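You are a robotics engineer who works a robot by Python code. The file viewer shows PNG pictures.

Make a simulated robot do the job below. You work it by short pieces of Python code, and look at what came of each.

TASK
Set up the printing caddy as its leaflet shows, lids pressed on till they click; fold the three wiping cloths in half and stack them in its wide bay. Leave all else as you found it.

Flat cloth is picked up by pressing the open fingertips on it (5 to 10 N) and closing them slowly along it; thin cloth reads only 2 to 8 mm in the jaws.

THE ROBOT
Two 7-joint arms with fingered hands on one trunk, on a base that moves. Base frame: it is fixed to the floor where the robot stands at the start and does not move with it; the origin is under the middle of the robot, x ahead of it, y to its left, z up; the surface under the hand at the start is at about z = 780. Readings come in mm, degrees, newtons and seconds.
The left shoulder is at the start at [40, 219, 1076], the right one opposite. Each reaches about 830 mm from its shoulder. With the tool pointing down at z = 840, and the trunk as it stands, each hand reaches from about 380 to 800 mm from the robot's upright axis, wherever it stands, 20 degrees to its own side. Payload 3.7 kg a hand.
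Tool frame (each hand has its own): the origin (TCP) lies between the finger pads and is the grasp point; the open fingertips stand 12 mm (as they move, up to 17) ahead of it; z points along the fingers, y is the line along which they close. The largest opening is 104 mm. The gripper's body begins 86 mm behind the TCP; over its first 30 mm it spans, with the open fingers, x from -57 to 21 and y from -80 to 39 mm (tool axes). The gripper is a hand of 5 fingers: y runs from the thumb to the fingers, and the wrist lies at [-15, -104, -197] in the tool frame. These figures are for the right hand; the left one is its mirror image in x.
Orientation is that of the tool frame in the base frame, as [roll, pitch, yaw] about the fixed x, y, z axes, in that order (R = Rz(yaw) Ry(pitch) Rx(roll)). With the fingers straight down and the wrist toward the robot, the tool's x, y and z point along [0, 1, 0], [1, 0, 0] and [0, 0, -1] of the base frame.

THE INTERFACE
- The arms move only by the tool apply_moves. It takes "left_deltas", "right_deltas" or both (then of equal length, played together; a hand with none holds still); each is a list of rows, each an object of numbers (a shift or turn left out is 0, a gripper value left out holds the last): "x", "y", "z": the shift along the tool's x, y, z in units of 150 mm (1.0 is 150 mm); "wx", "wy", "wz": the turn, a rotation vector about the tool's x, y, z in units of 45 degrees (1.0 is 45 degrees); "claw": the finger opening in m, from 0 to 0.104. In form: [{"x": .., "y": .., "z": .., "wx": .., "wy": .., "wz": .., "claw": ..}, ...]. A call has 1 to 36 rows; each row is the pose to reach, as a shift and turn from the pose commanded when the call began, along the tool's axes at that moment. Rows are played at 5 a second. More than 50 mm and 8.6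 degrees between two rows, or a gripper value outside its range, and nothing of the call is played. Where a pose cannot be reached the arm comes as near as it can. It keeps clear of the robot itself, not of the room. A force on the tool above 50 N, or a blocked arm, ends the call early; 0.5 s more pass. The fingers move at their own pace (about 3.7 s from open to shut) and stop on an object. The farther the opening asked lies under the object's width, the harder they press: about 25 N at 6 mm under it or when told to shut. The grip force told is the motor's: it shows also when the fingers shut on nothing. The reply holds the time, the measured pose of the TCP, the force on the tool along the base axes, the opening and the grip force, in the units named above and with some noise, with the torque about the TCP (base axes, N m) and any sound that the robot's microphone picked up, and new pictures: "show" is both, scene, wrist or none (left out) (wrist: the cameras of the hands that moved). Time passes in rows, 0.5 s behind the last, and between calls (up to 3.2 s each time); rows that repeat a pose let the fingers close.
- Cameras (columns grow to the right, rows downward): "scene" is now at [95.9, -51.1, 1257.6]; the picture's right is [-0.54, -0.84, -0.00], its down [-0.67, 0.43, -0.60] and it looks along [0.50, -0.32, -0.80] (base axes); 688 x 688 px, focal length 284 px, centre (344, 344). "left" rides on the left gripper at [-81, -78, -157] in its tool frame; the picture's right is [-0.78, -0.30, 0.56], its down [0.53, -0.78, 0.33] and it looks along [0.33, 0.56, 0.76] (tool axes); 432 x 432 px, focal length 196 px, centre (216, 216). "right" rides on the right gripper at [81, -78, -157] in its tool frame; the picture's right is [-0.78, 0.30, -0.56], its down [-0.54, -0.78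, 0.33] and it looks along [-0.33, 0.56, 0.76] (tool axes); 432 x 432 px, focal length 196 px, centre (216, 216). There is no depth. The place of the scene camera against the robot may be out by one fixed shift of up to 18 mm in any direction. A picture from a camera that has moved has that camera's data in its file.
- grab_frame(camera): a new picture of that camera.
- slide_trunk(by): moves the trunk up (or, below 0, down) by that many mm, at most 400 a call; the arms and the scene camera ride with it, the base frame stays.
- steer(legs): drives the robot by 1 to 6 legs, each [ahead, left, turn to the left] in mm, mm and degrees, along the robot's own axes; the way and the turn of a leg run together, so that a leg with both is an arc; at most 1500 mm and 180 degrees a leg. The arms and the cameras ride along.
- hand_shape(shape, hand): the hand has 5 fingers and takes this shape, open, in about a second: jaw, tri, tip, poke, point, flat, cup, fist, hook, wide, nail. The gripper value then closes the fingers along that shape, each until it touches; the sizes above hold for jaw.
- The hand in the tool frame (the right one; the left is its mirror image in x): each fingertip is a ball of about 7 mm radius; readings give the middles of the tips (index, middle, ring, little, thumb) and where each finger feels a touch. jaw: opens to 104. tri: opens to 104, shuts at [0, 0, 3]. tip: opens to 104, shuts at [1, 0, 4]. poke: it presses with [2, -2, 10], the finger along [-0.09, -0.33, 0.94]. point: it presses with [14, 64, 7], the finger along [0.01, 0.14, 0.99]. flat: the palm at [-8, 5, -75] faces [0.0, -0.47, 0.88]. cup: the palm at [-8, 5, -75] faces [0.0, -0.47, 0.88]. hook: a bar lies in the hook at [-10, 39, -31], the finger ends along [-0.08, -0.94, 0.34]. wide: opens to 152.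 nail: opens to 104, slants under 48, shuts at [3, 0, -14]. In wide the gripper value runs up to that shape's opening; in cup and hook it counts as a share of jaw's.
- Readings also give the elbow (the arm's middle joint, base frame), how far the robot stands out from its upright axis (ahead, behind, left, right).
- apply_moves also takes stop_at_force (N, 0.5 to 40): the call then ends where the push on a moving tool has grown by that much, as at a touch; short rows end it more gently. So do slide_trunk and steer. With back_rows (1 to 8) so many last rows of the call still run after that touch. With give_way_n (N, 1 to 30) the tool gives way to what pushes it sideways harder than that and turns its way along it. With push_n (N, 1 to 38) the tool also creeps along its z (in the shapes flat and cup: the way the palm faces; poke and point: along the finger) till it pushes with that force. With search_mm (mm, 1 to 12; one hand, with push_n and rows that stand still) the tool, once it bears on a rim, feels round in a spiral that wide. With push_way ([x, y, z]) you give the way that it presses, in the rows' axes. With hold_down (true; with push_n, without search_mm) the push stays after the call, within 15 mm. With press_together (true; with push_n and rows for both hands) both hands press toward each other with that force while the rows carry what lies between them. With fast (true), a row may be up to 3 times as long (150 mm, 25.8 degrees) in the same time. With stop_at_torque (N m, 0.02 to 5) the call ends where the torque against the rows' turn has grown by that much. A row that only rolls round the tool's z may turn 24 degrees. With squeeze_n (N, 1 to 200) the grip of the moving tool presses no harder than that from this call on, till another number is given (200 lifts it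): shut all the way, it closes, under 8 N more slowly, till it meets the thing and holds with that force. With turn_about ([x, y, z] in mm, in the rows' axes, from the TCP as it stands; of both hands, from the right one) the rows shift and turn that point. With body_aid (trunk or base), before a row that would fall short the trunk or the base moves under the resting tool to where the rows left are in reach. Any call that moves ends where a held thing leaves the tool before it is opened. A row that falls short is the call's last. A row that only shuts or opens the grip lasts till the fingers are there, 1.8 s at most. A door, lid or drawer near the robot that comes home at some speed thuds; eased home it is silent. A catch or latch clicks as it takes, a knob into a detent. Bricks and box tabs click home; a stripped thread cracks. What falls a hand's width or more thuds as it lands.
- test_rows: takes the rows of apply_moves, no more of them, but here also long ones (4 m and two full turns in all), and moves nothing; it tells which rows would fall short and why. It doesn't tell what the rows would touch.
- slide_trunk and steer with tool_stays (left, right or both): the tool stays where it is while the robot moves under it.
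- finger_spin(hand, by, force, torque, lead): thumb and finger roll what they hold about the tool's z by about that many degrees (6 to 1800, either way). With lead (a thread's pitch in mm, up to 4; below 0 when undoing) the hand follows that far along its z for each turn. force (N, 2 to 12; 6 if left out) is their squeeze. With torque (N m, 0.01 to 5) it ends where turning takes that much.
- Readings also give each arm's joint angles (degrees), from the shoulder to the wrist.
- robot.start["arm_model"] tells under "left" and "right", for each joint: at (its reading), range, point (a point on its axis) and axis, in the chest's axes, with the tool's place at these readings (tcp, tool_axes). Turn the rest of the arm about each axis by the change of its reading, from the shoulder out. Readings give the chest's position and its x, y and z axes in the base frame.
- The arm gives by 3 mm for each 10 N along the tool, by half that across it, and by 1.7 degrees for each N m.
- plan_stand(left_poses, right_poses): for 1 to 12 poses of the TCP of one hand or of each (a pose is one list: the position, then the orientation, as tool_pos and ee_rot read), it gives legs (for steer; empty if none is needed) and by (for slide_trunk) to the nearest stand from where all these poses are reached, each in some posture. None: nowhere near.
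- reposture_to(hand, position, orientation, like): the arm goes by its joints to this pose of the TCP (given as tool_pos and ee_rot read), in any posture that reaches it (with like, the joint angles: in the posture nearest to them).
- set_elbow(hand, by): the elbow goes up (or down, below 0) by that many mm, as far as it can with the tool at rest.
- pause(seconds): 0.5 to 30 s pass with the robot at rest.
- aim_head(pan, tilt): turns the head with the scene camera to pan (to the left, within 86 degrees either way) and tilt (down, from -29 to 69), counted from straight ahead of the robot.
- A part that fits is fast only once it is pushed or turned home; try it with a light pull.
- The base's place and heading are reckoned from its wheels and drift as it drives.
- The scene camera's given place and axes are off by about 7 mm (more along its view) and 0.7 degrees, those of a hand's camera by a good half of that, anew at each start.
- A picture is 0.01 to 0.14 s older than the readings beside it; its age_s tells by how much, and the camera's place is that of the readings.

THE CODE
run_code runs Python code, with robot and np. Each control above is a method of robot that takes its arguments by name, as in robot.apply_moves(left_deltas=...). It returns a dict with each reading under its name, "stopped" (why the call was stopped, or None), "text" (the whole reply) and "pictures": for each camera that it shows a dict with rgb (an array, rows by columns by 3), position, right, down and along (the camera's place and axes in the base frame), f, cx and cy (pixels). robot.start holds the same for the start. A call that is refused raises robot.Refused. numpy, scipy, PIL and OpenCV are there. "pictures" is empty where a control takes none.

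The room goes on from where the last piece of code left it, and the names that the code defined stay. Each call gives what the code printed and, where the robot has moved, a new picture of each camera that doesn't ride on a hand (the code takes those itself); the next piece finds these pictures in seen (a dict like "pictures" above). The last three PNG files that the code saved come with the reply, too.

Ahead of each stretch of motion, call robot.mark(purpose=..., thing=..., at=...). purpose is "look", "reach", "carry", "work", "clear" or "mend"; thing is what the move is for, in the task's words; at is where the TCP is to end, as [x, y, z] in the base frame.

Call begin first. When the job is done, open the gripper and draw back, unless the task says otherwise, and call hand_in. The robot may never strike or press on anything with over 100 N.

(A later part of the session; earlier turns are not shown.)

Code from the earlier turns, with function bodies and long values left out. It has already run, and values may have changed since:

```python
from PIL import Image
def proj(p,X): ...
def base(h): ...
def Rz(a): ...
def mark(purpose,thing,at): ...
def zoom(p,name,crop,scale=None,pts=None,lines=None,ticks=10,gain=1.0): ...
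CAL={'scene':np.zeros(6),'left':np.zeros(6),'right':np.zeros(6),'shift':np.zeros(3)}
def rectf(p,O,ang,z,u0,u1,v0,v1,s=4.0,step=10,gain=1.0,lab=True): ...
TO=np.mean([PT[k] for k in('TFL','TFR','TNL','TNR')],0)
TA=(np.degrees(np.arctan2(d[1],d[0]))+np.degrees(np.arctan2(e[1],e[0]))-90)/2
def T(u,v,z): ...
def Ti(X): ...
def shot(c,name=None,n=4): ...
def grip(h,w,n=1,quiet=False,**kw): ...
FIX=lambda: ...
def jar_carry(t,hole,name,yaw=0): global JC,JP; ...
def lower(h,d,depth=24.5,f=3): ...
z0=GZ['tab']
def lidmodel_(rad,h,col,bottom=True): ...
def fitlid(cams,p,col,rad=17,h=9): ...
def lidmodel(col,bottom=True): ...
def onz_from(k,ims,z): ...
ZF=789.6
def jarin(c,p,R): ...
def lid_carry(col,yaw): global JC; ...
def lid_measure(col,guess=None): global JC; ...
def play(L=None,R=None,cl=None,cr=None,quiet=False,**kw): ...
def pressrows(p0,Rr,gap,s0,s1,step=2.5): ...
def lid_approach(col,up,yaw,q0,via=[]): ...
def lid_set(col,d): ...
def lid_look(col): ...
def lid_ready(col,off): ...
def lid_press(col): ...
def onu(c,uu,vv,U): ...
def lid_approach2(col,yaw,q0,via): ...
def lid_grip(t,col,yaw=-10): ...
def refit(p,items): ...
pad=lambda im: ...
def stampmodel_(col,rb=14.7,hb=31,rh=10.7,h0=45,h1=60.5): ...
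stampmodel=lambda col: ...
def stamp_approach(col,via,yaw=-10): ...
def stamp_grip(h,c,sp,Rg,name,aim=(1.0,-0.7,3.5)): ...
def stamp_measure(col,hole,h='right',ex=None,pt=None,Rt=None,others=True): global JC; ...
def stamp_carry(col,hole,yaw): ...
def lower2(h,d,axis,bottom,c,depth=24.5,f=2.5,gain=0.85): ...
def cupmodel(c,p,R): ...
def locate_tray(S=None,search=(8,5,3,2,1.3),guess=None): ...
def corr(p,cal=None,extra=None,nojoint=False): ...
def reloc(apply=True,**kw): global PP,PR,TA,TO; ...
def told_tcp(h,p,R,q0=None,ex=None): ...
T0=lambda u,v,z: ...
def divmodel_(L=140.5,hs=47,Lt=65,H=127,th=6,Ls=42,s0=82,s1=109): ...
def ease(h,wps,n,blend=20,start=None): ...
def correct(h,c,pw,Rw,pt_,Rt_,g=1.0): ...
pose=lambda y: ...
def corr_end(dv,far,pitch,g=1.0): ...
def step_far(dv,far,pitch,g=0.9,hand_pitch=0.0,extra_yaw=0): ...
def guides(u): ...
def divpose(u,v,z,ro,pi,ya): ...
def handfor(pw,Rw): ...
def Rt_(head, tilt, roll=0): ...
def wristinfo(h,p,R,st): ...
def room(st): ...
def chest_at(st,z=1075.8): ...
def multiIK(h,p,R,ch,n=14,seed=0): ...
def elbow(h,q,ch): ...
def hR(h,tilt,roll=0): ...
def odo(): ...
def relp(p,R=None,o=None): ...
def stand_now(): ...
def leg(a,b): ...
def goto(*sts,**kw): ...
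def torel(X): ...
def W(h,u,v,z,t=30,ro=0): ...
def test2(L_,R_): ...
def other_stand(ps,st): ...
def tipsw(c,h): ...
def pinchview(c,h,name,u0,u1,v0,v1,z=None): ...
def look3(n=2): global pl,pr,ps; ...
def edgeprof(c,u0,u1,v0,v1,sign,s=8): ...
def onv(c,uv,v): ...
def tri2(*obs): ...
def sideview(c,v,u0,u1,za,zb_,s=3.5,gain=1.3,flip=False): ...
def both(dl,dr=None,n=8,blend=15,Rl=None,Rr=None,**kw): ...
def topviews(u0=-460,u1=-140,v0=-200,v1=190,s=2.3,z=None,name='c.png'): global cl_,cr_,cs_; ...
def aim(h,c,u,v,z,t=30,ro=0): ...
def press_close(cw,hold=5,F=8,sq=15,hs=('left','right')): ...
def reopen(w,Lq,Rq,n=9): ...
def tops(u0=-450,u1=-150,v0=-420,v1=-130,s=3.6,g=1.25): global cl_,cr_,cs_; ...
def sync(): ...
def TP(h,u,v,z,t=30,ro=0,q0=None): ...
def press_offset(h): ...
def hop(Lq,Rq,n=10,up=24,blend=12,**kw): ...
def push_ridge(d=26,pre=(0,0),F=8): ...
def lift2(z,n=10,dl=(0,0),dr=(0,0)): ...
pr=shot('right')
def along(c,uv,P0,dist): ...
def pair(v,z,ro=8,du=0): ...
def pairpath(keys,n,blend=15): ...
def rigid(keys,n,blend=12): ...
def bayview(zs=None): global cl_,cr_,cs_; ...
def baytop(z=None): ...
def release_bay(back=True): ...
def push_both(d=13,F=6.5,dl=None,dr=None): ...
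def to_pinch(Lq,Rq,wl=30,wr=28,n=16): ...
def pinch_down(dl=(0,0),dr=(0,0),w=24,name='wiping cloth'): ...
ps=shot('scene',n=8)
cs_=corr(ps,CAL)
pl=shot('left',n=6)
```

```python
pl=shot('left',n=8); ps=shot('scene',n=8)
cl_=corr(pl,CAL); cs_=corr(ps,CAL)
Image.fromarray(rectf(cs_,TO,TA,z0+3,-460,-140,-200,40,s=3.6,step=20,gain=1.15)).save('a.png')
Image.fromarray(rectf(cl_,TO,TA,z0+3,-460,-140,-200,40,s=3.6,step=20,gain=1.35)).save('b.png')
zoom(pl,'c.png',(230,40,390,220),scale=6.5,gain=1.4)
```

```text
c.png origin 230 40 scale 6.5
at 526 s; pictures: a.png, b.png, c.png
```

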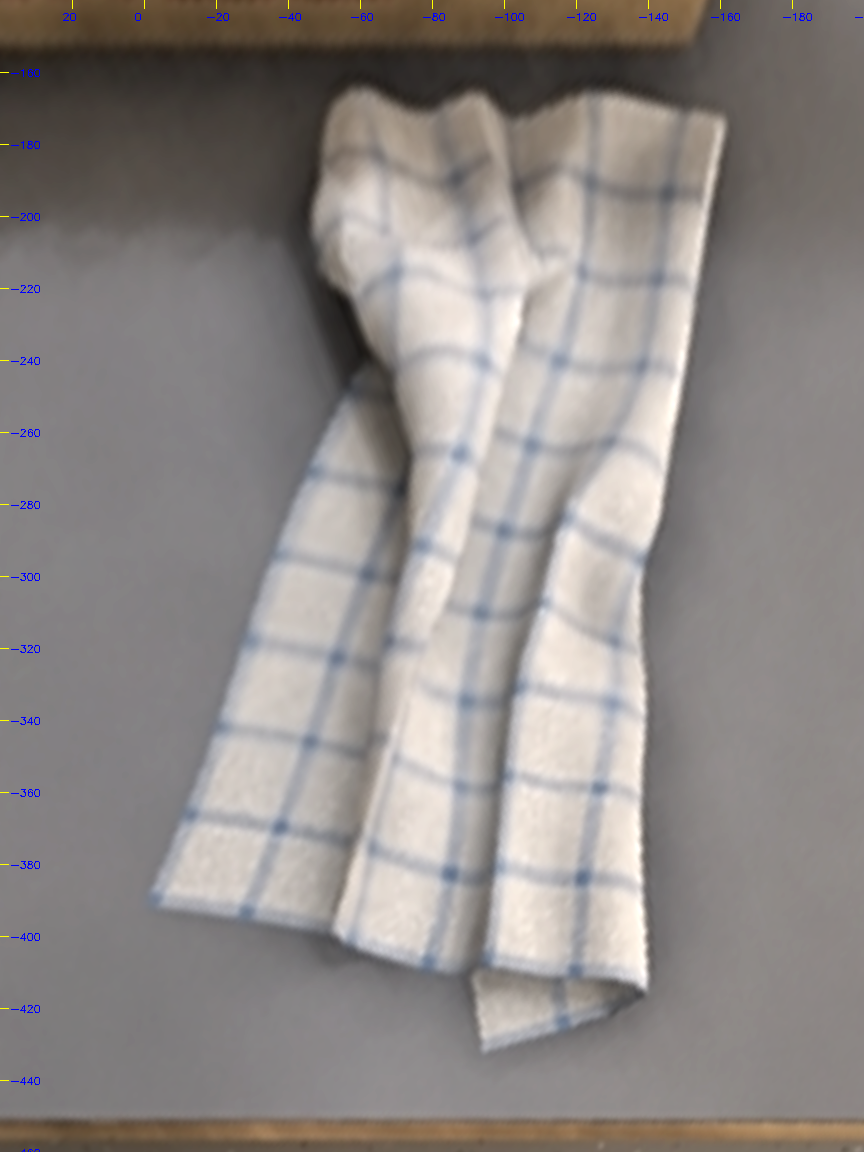

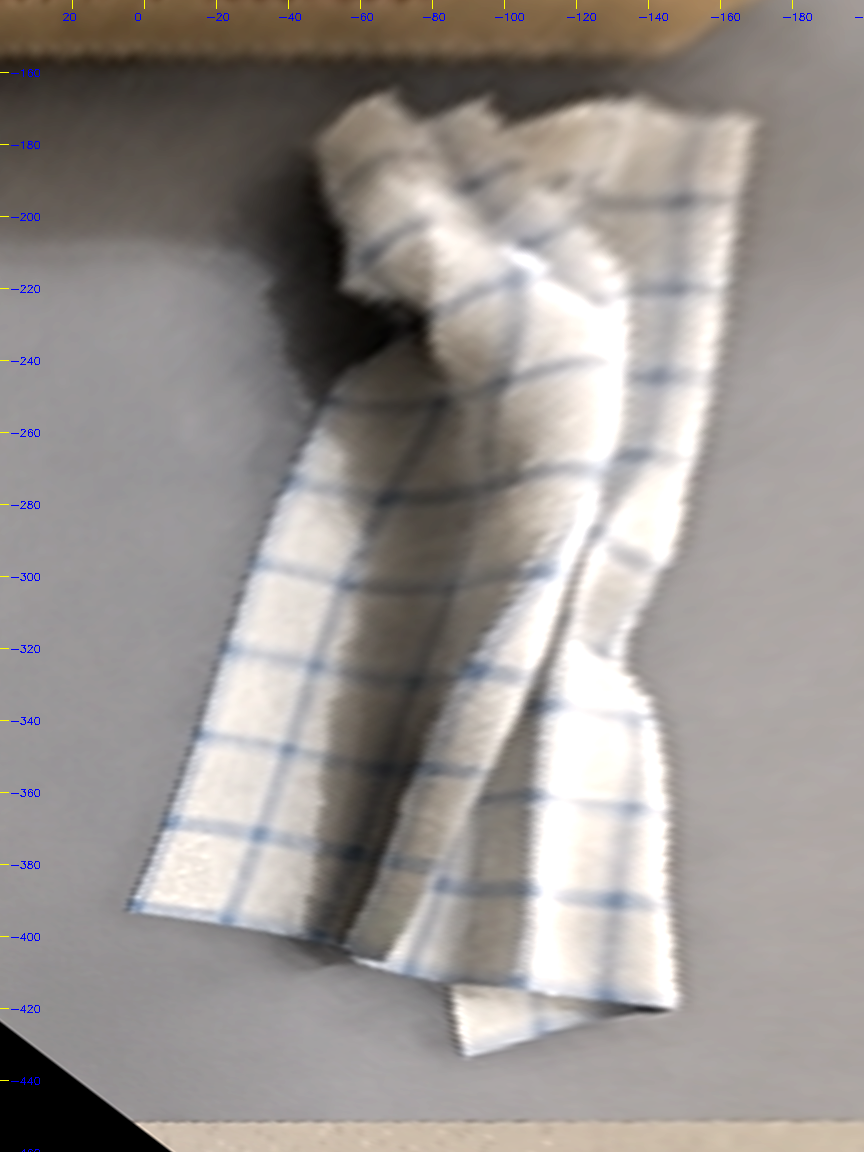

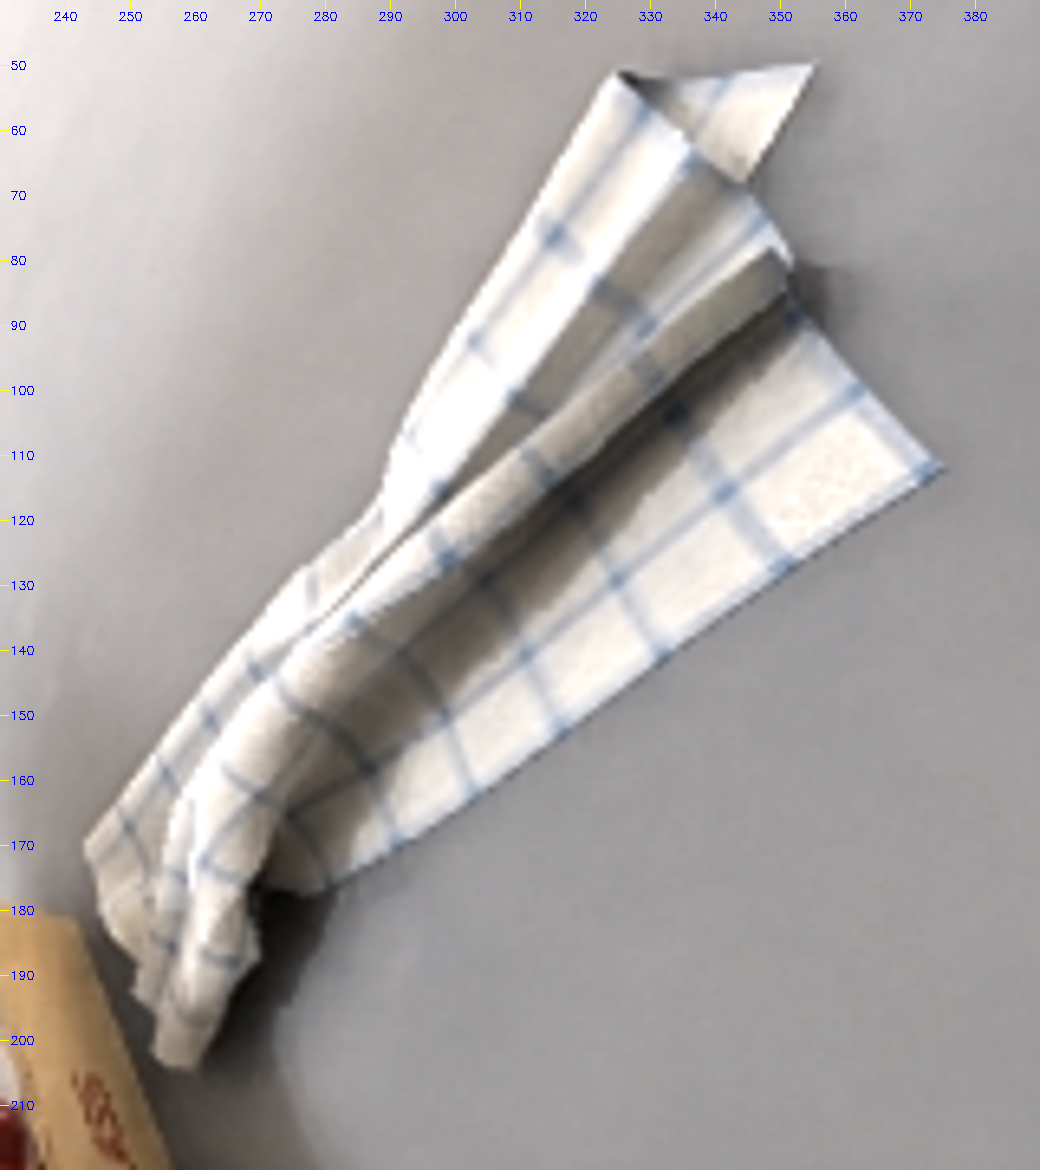

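```python
def asif(st,pose):
    """pose as it would lie against the robot if it stood at st, expressed for the present stand"""
    s0=stand_now(); p,R=pose; q=Ti(p); d=s0[2]-st[2]
    q2=Rz(d)@(q-np.r_[st[:2],0])+np.r_[s0[:2],0]
    return T(*q2),Rz(d)@R
st=np.array([-795,-60,20.])
keys=[((-385,-57,835),(-207,-82,835)),((-385,-57,795),(-207,-82,795)),((-400,-100,975),(-222,-100,975)),((-400,70,850),(-222,70,850)),((-400,75,800),(-222,75,800))]
Ls=[asif(st,W('left',*k[0])) for k in keys]; Rs=[asif(st,W('right',*k[1])) for k in keys]
print(test2(Ls,Rs))
```

```text
every row is in reach
left fingertips at the last pose, as now bent (base frame): [[367.0, 238.0, 799.0], [347.0, 299.0, 846.0], [357.0, 302.0, 861.0], [363.0, 303.0, 872.0], [361.0, 354.0, 800.0]]
right fingertips at the last pose, as now bent (base frame): [[539.0, 363.0, 799.0], [526.0, 300.0, 846.0], [536.0, 298.0, 861.0], [543.0, 297.0, 873.0], [546.0, 245.0, 799.0]]
{'stopped': None, 'text': 'every row is in reach\nleft fingertips at the last pose, as now bent (base frame): [[367.0, 238.0, 799.0], [347.0, 299.0, 846.0], [357.0, 302.0, 861.0], [363.0, 303.0, 872.0], [361.0, 354.0, 800.0]]\nright fingertips at the last pose, as now bent (base frame): [[539.0, 363.0, 799.0], [526.0, 300.0, 846.0], [536.0, 298.0, 861.0], [543.0, 297.0, 873.0], [546.0, 245.0, 799.0]]', 'every row is in reach': '', 'left fingertips at the last pose, as now bent (base frame)': [[367.0, 238.0, 799.0], [347.0, 299.0, 846.0], [357.0, 302.0, 861.0], [363.0, 303.0, 872.0], [361.0, 354.0, 800.0]], 'right fingertips at the last pose, as now bent (base frame)': [[539.0, 363.0, 799.0], [526.0, 300.0, 846.0], [536.0, 298.0, 861.0], [543.0, 297.0, 873.0], [546.0, 245.0, 799.0]], 'pictures': {}}
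at 528 s; pictures: scene
```

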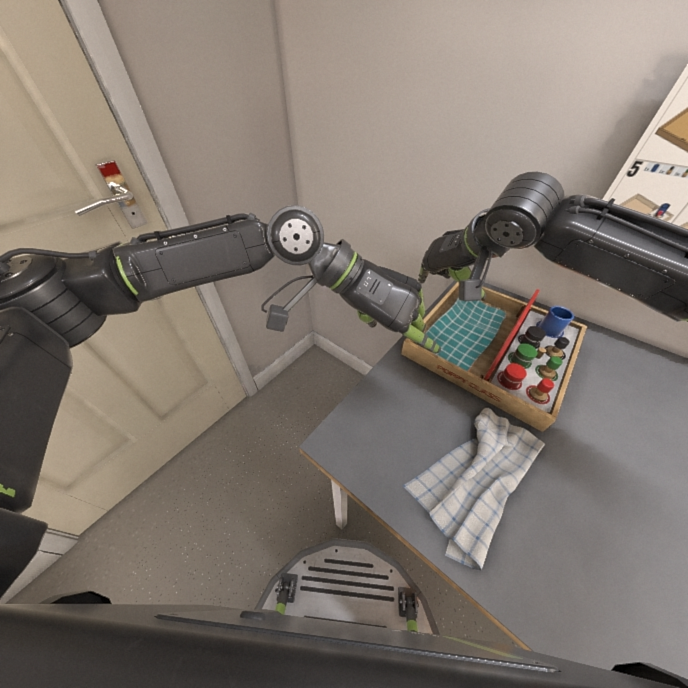

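```python
def trirect(a,b,ca=None,cb=None,z=z0+3):
    ca=cs_ if ca is None else ca; cb=cl_ if cb is None else cb
    return tri2((ca,proj(ca,T(a[0],a[1],z))),(cb,proj(cb,T(b[0],b[1],z))))
print(Ti(cs_['position']),Ti(cl_['position']))
for nm,a,b in [('corner',(-390,-3),(-392,3)),('l1 near',(-394,-28),(-395,-23)),('ridge near',(-400,-53),(-407,-66)),('r -318',(-319,-69),(-326,-91)),('r -292',(-292,-77),(-299,-110)),('r -266',(-266,-87),(-270,-125)),('l2 -215',(-215,-70),(-217,-104)),('l3 -221',(-221,-95),(-222,-128)),('l3 -205',(-205,-91),(-207,-108)),('l3 -189',(-189,-86),(-191,-90)),('l6 near',(-408,-96),(-414,-106)),('l7 near',(-409,-120),(-417,-128)),('l6 -193',(-193,-145),(-196,-150)),('l6 -331',(-331,-104),(-336,-112))]:
    print(nm,trirect(a,b))
```

```text
[-557.1  -16.7 1275.8] [-397.1  202.5 1024. ]
corner (array([-390.2,   -2.2,  777.5]), [np.float64(1.2), np.float64(2.2)])
l1 near (array([-393.8,  -27.7,  778.3]), [np.float64(0.8), np.float64(1.4)])
ridge near (array([-405.4,  -51.6,  796.1]), [np.float64(0.8), np.float64(1.2)])
r -318 (array([-330.7,  -66.5,  803.5]), [np.float64(0.9), np.float64(1.1)])
r -292 (array([-309.3,  -73.2,  811.7]), [np.float64(0.9), np.float64(1.0)])
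r -266 (array([-285.8,  -82.4,  814.4]), [np.float64(0.5), np.float64(0.5)])
l2 -215 (array([-237.7,  -66.7,  812.7]), [np.float64(0.8), np.float64(0.8)])
l3 -221 (array([-241.1,  -90.5,  810.4]), [np.float64(0.5), np.float64(0.5)])
l3 -205 (array([-217.8,  -88.6,  798.3]), [np.float64(0.7), np.float64(0.7)])
l3 -189 (array([-193.4,  -85.4,  786.8]), [np.float64(0.5), np.float64(0.5)])
l6 near (array([-412.2,  -94. ,  792.6]), [np.float64(0.9), np.float64(1.2)])
l7 near (array([-414.2, -117.2,  791.7]), [np.float64(1.8), np.float64(2.3)])
l6 -193 (array([-198.5, -143.5,  787.7]), [np.float64(0.8), np.float64(0.6)])
l6 -331 (array([-336.6, -102.1,  791. ]), [np.float64(1.0), np.float64(1.1)])
at 528 s; pictures: none, as the robot has not moved
```

```python
mark('reach','white wiping cloth',T(-385,-55,830))
goto((-795,-60,20)); c=reloc()
look3(3); cl_=corr(pl,CAL); cr_=corr(pr,CAL); cs_=corr(ps,CAL)
print(Ti(cl_['tp']),Ti(cr_['tp']))
Lq=TP('left',-386,-55,826); Rq=TP('right',-222,-78,840)
Lp=ease('left',[Lq],9); 
b,B=base('right'); Rp=ease('right',[(T(-222,-55,915),Rq[1]),Rq],9,blend=30)
for p,_ in Rp: print(np.round(Ti(p)))
test2(Lp,Rp);
```

```text
legs [[-118.6   83.4  -13.4]]
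t 530.9 stopped: None
  left [287.2, 204.7, 946.1] [170.9, -30.2, -19.1] F [-0.1, 0.2, 0.3] M [0.02, -0.02, 0.04] w 92.8 gf 0.0 q [89, 30, -83, 100, 115, -49, -70]
  right [449.9, 133.1, 938.4] [-170.3, 30.0, 160.8] F [-0.6, 0.3, 0.1] M [-0.05, -0.09, -0.02] w 103.8 gf 0.0 q [93, 40, -84, 96, 66, -68, -8]
stand [-797.5  -61.8   20.6]
  scene/b0 376/444 0.24
  ex scene [0.0, 0.0, 0.09, 0.05, -0.04, -0.0]
tray shift [-1.1  1.9 -0. ] 0.22
[-357.1   39.8  943.2] [-187.8   -2.7  940.9]
[-188.   -9.  936.]
[-196.  -19.  931.]
[-206.  -33.  925.]
[-214.  -45.  917.]
[-220.  -56.  903.]
[-221.  -65.  883.]
[-220.  -72.  862.]
[-220.  -77.  845.]
[-220.  -80.  837.]
every row is in reach
left fingertips at the last pose, as now bent (base frame): [[233.0, 58.0, 827.0], [227.0, 123.0, 873.0], [237.0, 124.0, 888.0], [244.0, 124.0, 900.0], [253.0, 174.0, 827.0]]
right fingertips at the last pose, as now bent (base frame): [[413.0, 120.0, 835.0], [385.0, 62.0, 882.0], [394.0, 58.0, 898.0], [401.0, 55.0, 909.0], [391.0, 4.0, 836.0]]
at 542 s; pictures: scene, a.png, b.png
```

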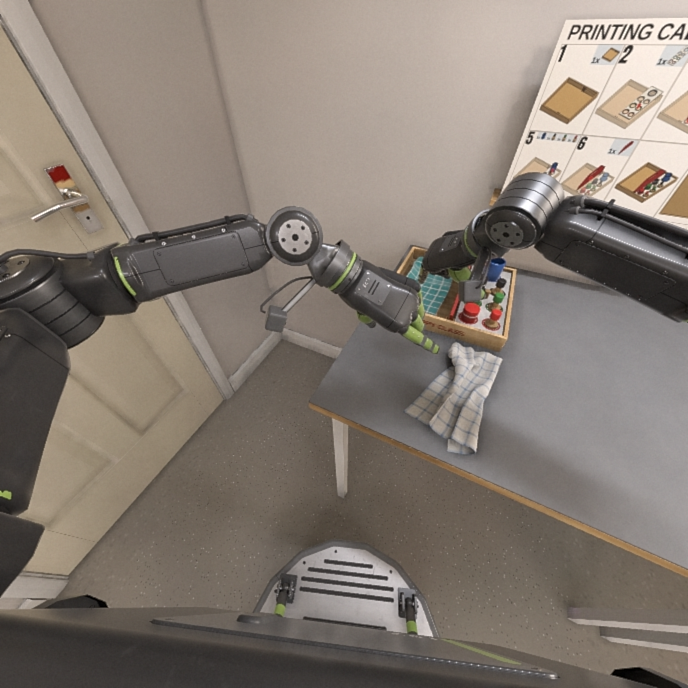

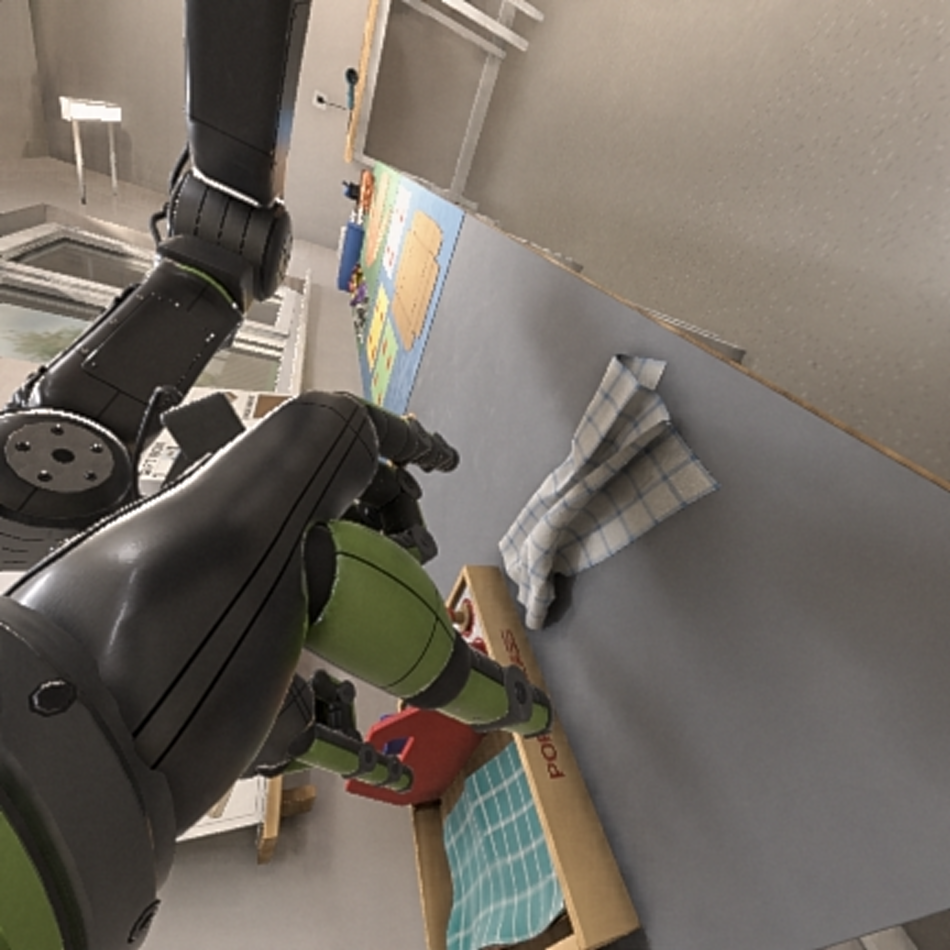

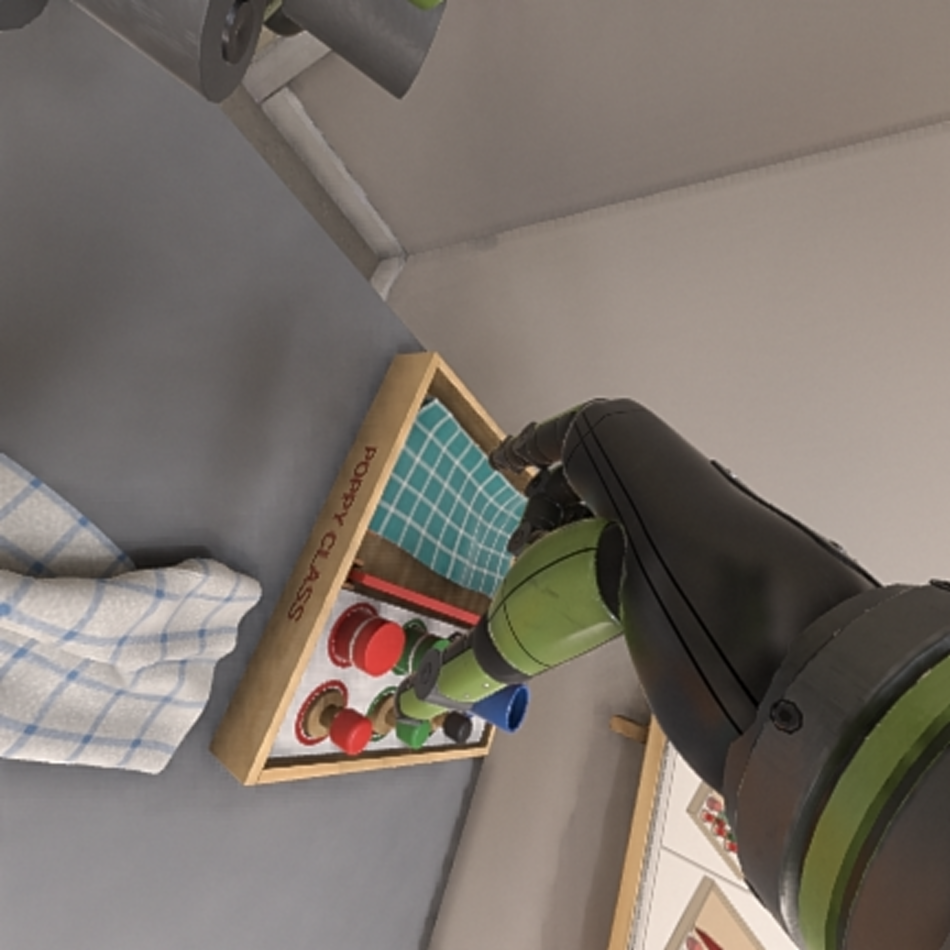

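```python
zoom(pr,'d.png',(0,190,140,370),scale=6,gain=1.2)
mark('reach','white wiping cloth',Lq[0])
r=play(L=Lp,R=Rp,cl=36,cr=56)
tops(-450,-140,-190,40,s=3.5)
```

```text
d.png origin 0 190 scale 6
t 545.7 stopped: None
  left [242.0, 116.3, 828.0] [179.8, -30.4, -9.9] F [-0.1, 0.0, 0.1] M [0.02, -0.02, 0.04] w 36.0 gf 0.1 q [87, 14, -100, 110, 59, -38, -11]
  right [400.8, 63.2, 836.2] [-180.0, 30.0, 169.6] F [-0.6, 0.1, 0.3] M [-0.03, -0.08, -0.03] w 54.2 gf 0.1 q [75, 62, -83, 110, 68, -42, -25]
left tcp [-386.4  -54.8  825. ] tips [array([-384.5,  -79.9,  821.8]), array([-385.4,  -28.3,  822.2])]
right tcp [-223.5  -79.6  839.8] tips [array([-221.7,  -45.4,  836.9]), array([-222.4, -115. ,  837.2])]
at 546 s; pictures: scene, a.png, b.png, c.png
```

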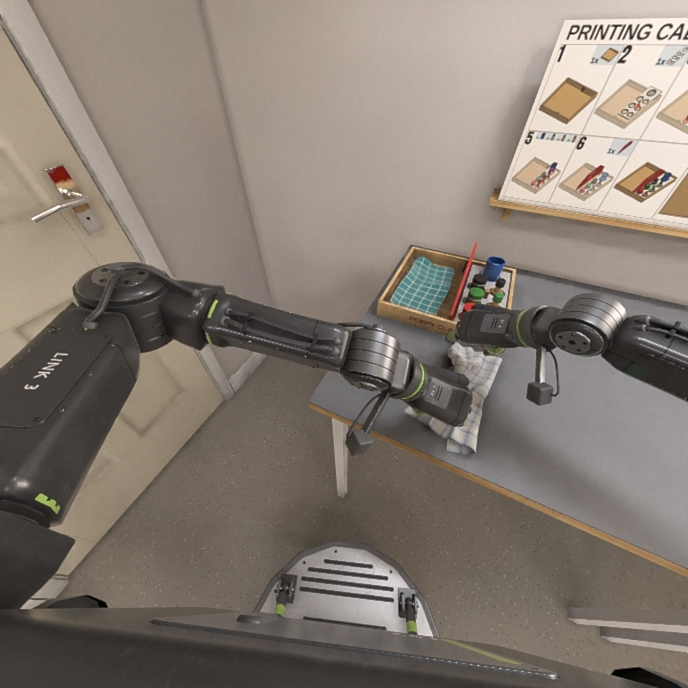

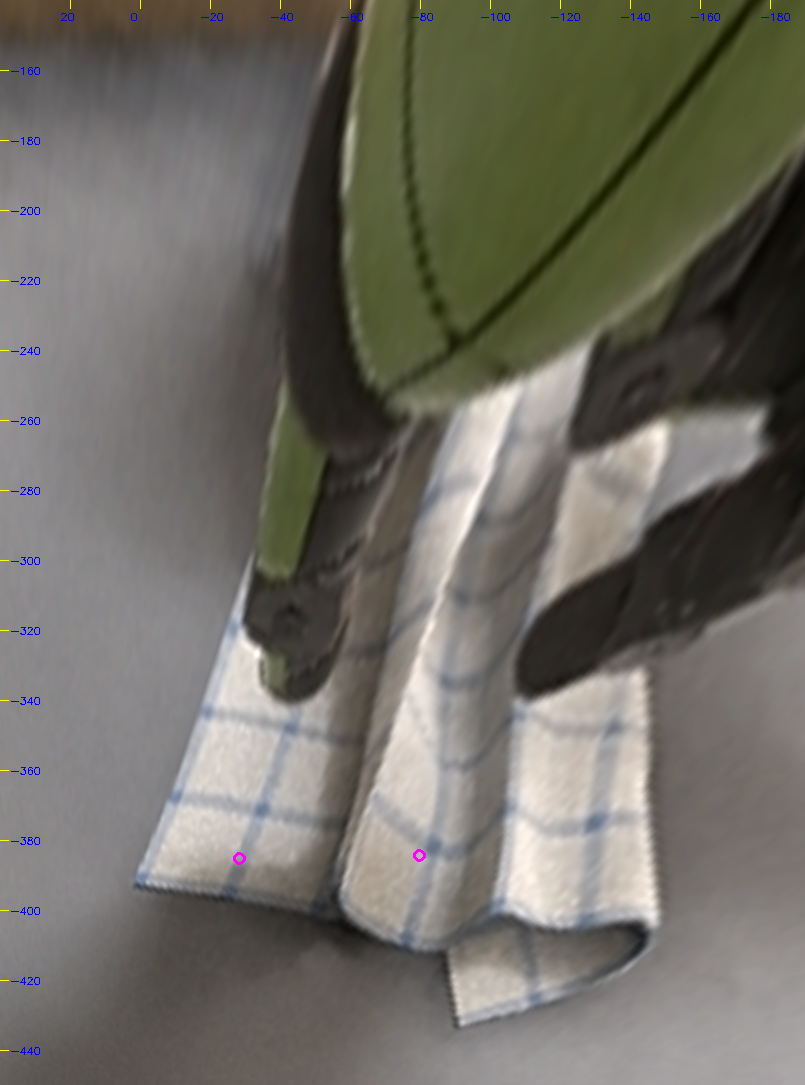

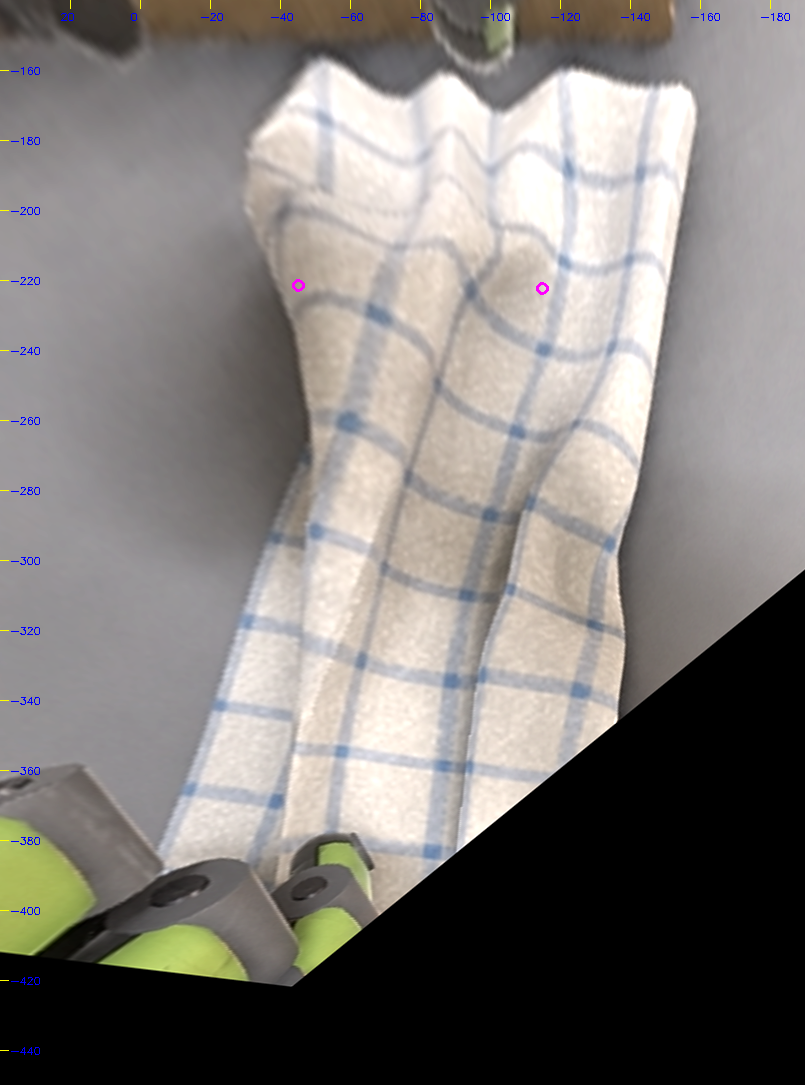

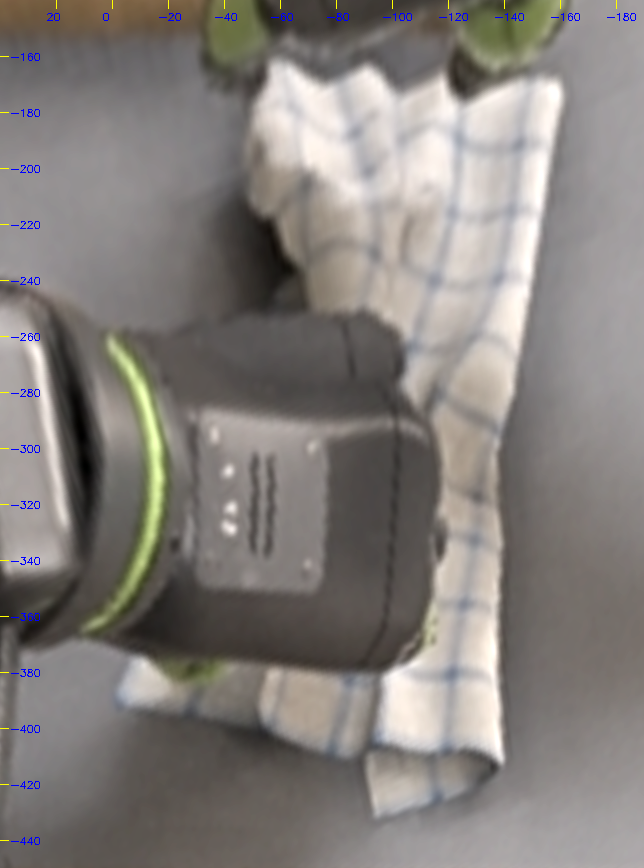

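```python
E=Rz(TA); sync(); (a,A),(b,B)=base('left'),base('right')
Lq=(a+E@[-3,1,792-825],A); Rq=(b+E@[-4,1,799-839.8],B)
mark('reach','white wiping cloth',Lq[0])
r=play(L=ease('left',[Lq],4),R=ease('right',[Rq],4),cl=30,cr=50,stop_at_force=6)
mark('work','white wiping cloth',Lq[0])
r=grip('both',0,n=2,squeeze_n=15)
look3(3); cl_=corr(pl,CAL); cr_=corr(pr,CAL); cs_=corr(ps,CAL); print(Ti(cl_['tp']),Ti(cr_['tp']))
zoom(pl,'a.png',(170,150,350,340),scale=5,gain=1.6); zoom(pr,'b.png',(0,130,260,350),scale=4,gain=1.2);
```

```text
t 547.9 stopped: None
  left [239.2, 117.0, 794.7] [179.7, -30.4, -9.8] F [0.0, 0.4, 0.2] M [-0.03, 0.0, -0.01] w 32.2 gf 0.0 q [82, 14, -102, 109, 54, -37, -10]
  right [397.0, 64.9, 795.7] [-180.0, 30.1, 169.7] F [-0.5, -0.2, 0.3] M [0.01, -0.06, 0.0] w 48.3 gf 0.1 q [72, 61, -86, 109, 62, -37, -22]
t 551.0 stopped: None
  left [239.1, 117.0, 795.0] [179.8, -30.4, -9.9] F [-0.3, 0.1, 0.8] M [-0.01, -0.03, 0.02] w 0.0 gf 15.2 q [82, 14, -102, 109, 54, -37, -10]
  right [396.6, 65.0, 795.8] [-180.0, 30.1, 169.6] F [-0.6, 0.1, 0.7] M [0.0, -0.06, -0.01] w 0.0 gf 14.9 q [72, 61, -86, 109, 62, -37, -22]
  > left_mean force: [-0.21, -0.01, 0.59]
  > right_mean force: [-0.56, -0.04, 0.52]
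[-389.6  -54.4  792.1] [-227.3  -78.3  799.7]
a.png origin 170 150 scale 5
b.png origin 0 130 scale 4
at 551 s; pictures: scene, a.png, b.png
```

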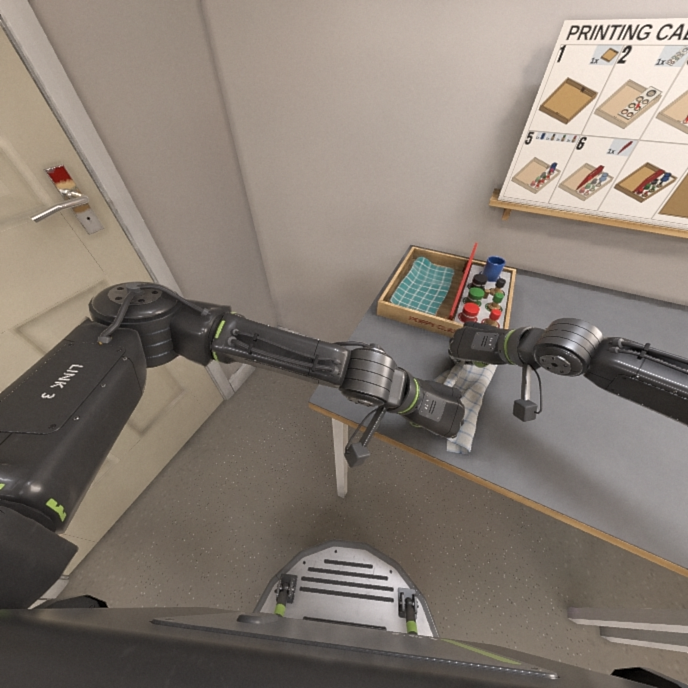

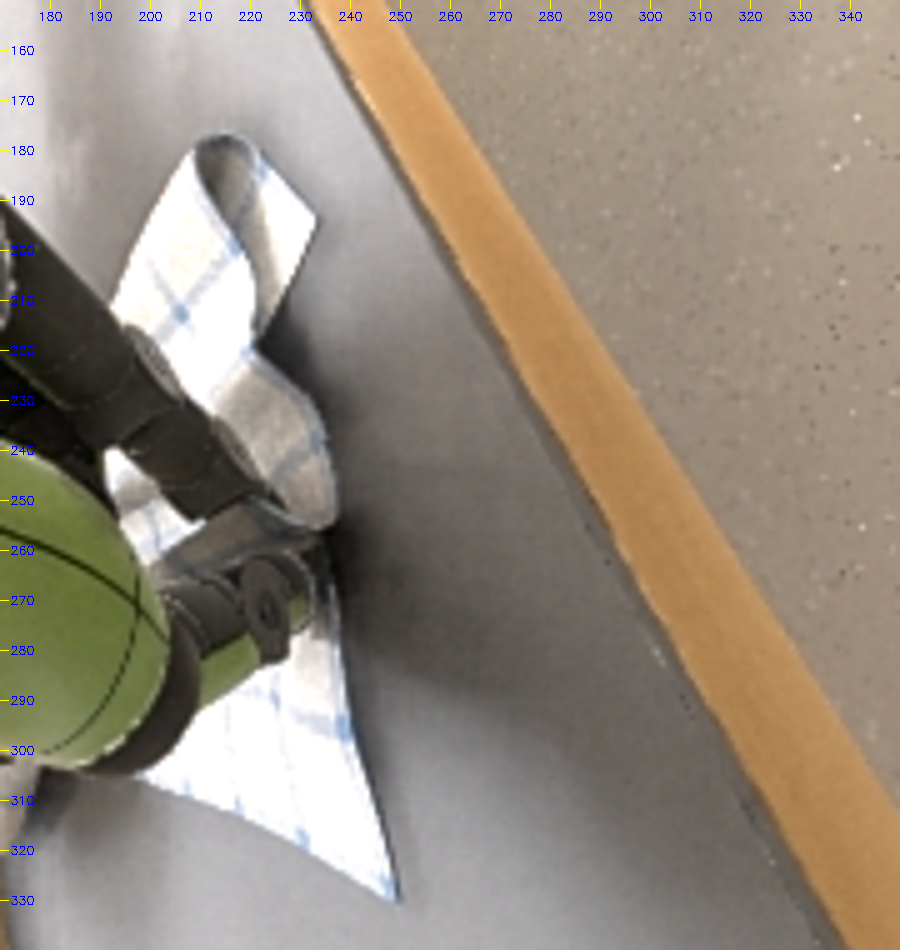

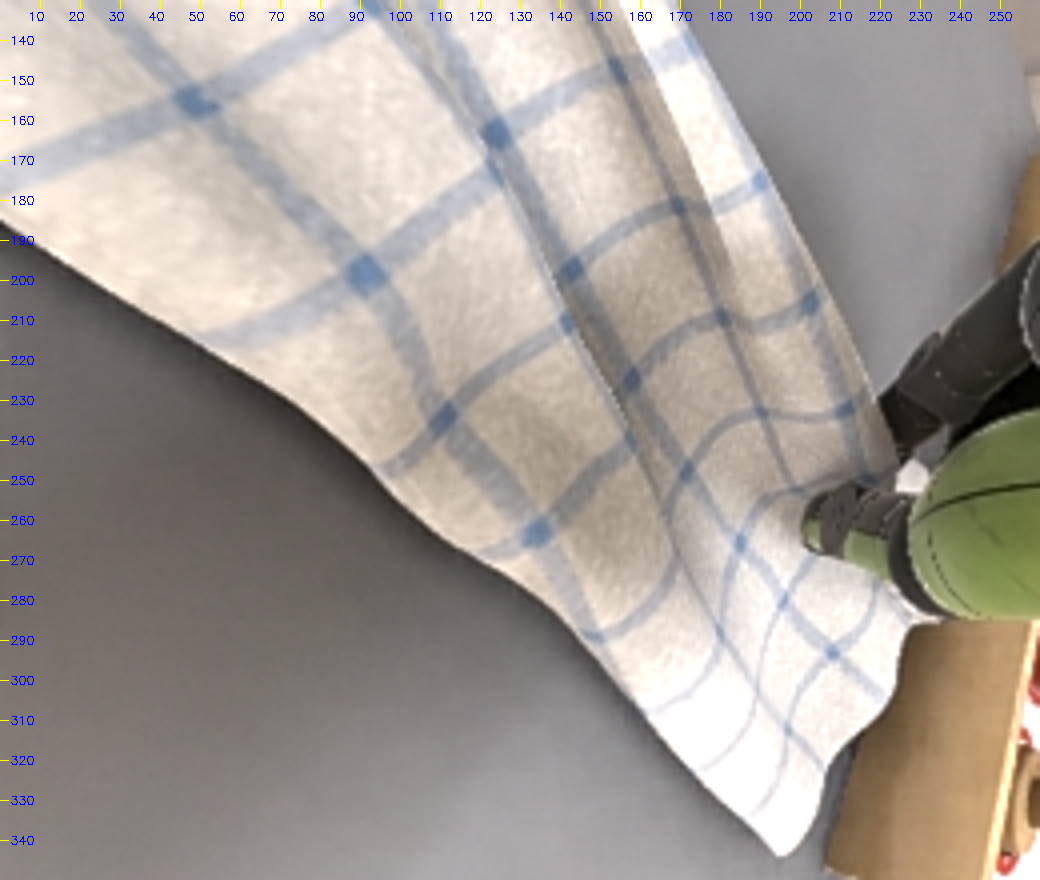

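```python
sep=np.linalg.norm((cl_['tp']-cr_['tp'])[:2]); print(sep)
uL=-404; uR=uL+sep
mark('carry','white wiping cloth',T(uL,-100,985))
Lp,Rp=rigid([(3,-85,880,0),(0,-100,985,0)],11)
print(np.round([Ti(p) for p,_ in Lp])); test2(Lp,Rp)
r=play(L=Lp,R=Rp); sync(); look3(3)
cl_=corr(pl,CAL); cr_=corr(pr,CAL); cs_=corr(ps,CAL); print(Ti(cl_['tp']),Ti(cr_['tp']))
zoom(ps,'c.png',(380,270,580,490),scale=4.5);
```

```text
163.97744488718993
[[-390.  -58.  806.]
 [-392.  -63.  820.]
 [-395.  -71.  841.]
 [-398.  -78.  861.]
 [-401.  -85.  882.]
 [-402.  -89.  902.]
 [-402.  -92.  923.]
 [-403.  -95.  944.]
 [-404.  -98.  965.]
 [-404. -100.  979.]
 [-405. -101.  987.]]
every row is in reach
left fingertips at the last pose, as now bent (base frame): [[215.0, 75.0, 984.0], [195.0, 82.0, 1043.0], [206.0, 83.0, 1056.0], [214.0, 82.0, 1067.0], [219.0, 89.0, 985.0]]
right fingertips at the last pose, as now bent (base frame): [[384.0, 53.0, 978.0], [362.0, 46.0, 1035.0], [371.0, 42.0, 1049.0], [378.0, 39.0, 1059.0], [382.0, 39.0, 980.0]]
t 553.6 stopped: None
  left [216.1, 75.7, 987.3] [180.0, -29.9, -10.5] F [0.2, -0.1, 0.2] M [0.03, 0.02, 0.0] w 0.0 gf 14.6 q [106, 8, -88, 109, 83, -48, -11]
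  right [381.3, 46.6, 983.3] [-179.8, 29.7, 169.2] F [-0.6, 0.2, 0.1] M [-0.02, -0.08, -0.03] w 0.0 gf 15.1 q [93, 65, -76, 114, 86, -60, -28]
[-403.8  -99.4  984.8] [-241.1  -99.5  985.3]
c.png origin 380 270 scale 4.5
at 556 s; pictures: scene, a.png, b.png, c.png
```

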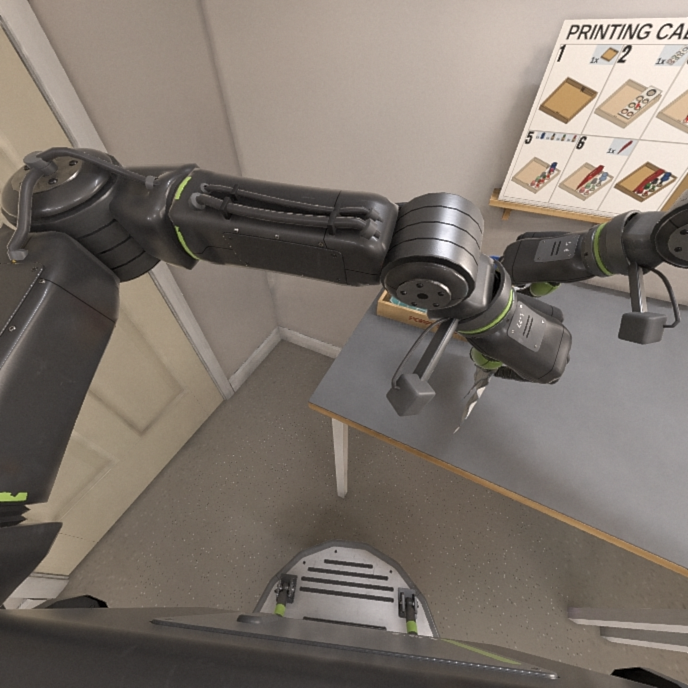

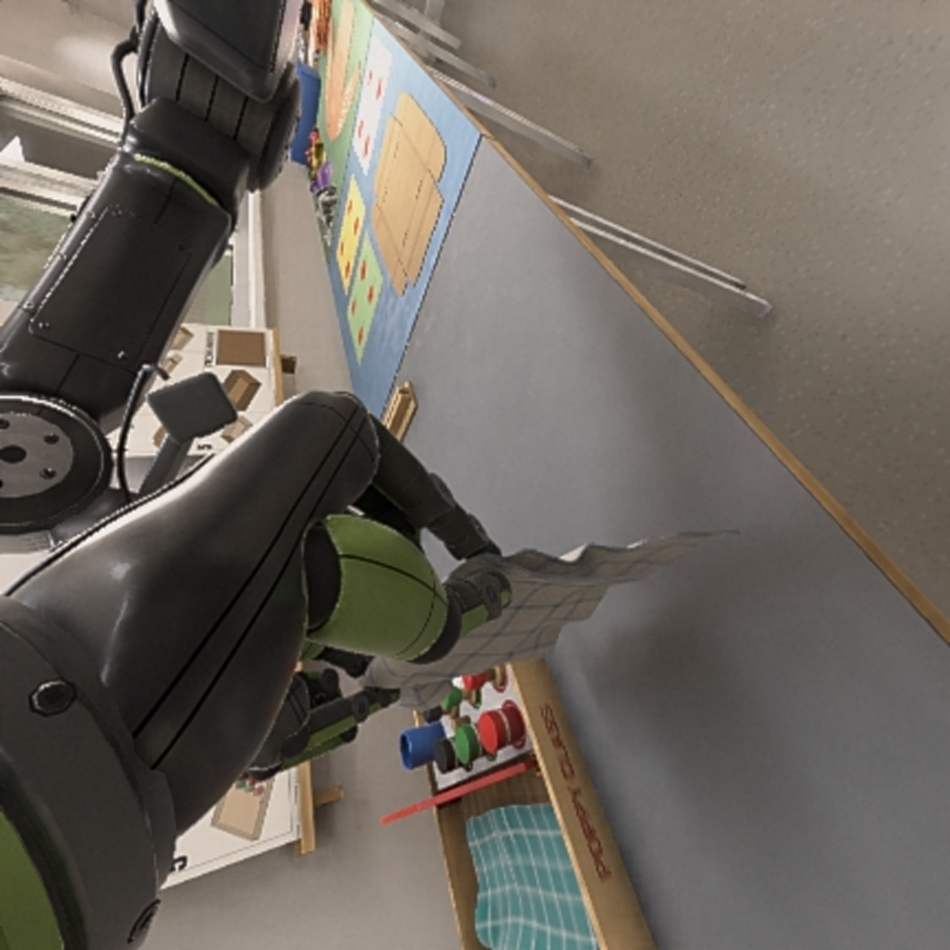

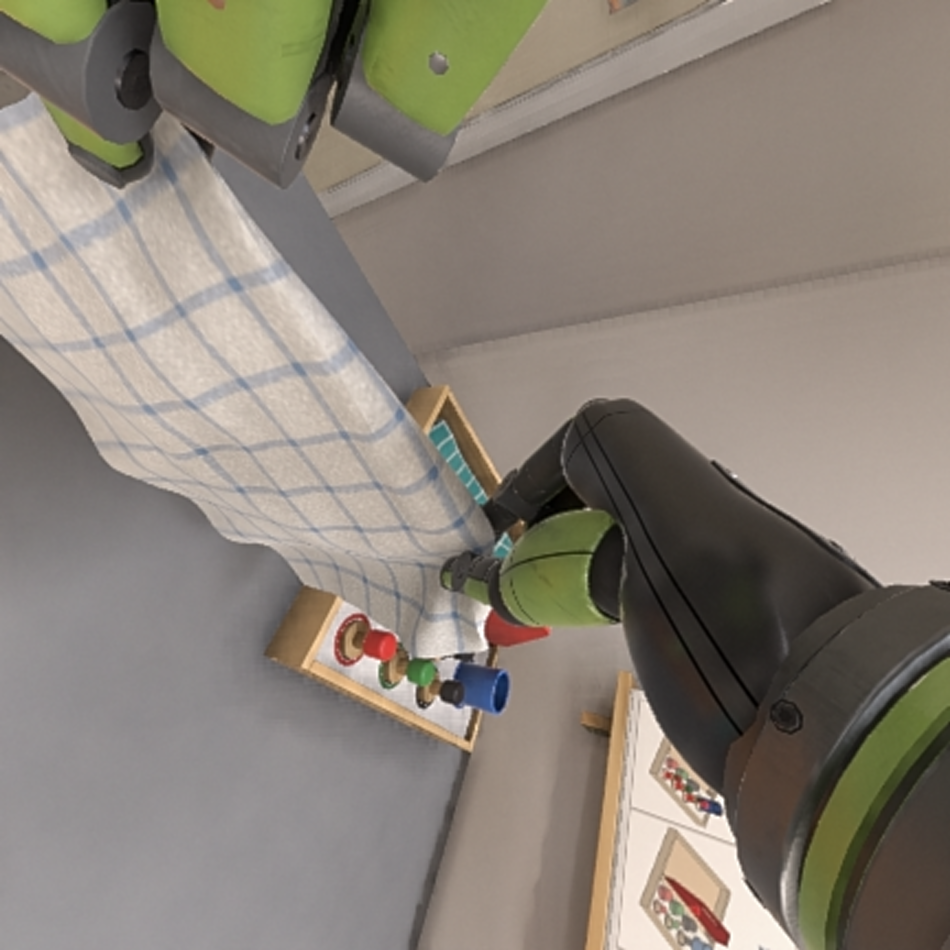

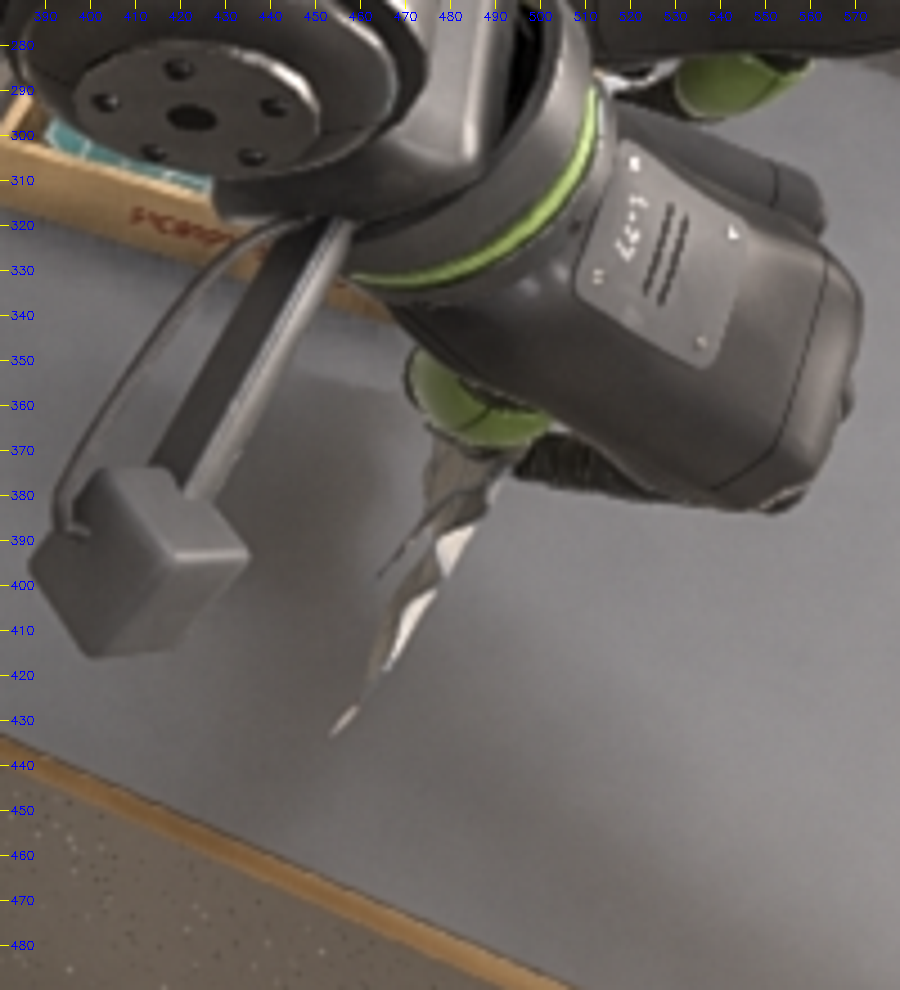

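```python
Image.fromarray(sideview(cl_,-96,-460,-150,770,1020,s=3.6,gain=1.7)).save('a.png')
Image.fromarray(sideview(cr_,-104,-460,-150,770,1020,s=3.6,gain=1.2)).save('b.png')
zoom(pl,'c.png',(150,220,350,340),scale=6,gain=1.8)
print(tri2((cs_,(453.5,433.5)),(cl_,(738/2.2,532/2.2))))
print(tri2((cs_,(464,398.5)),(cl_,(672/2.2,565/2.2))))
```

```text
c.png origin 150 220 scale 6
(array([-432.1,  -87.6,  842.5]), [np.float64(0.9), np.float64(1.4)])
(array([-438.6,  -71.8,  933.5]), [np.float64(7.8), np.float64(13.0)])
at 556 s; pictures: a.png, b.png, c.png
```

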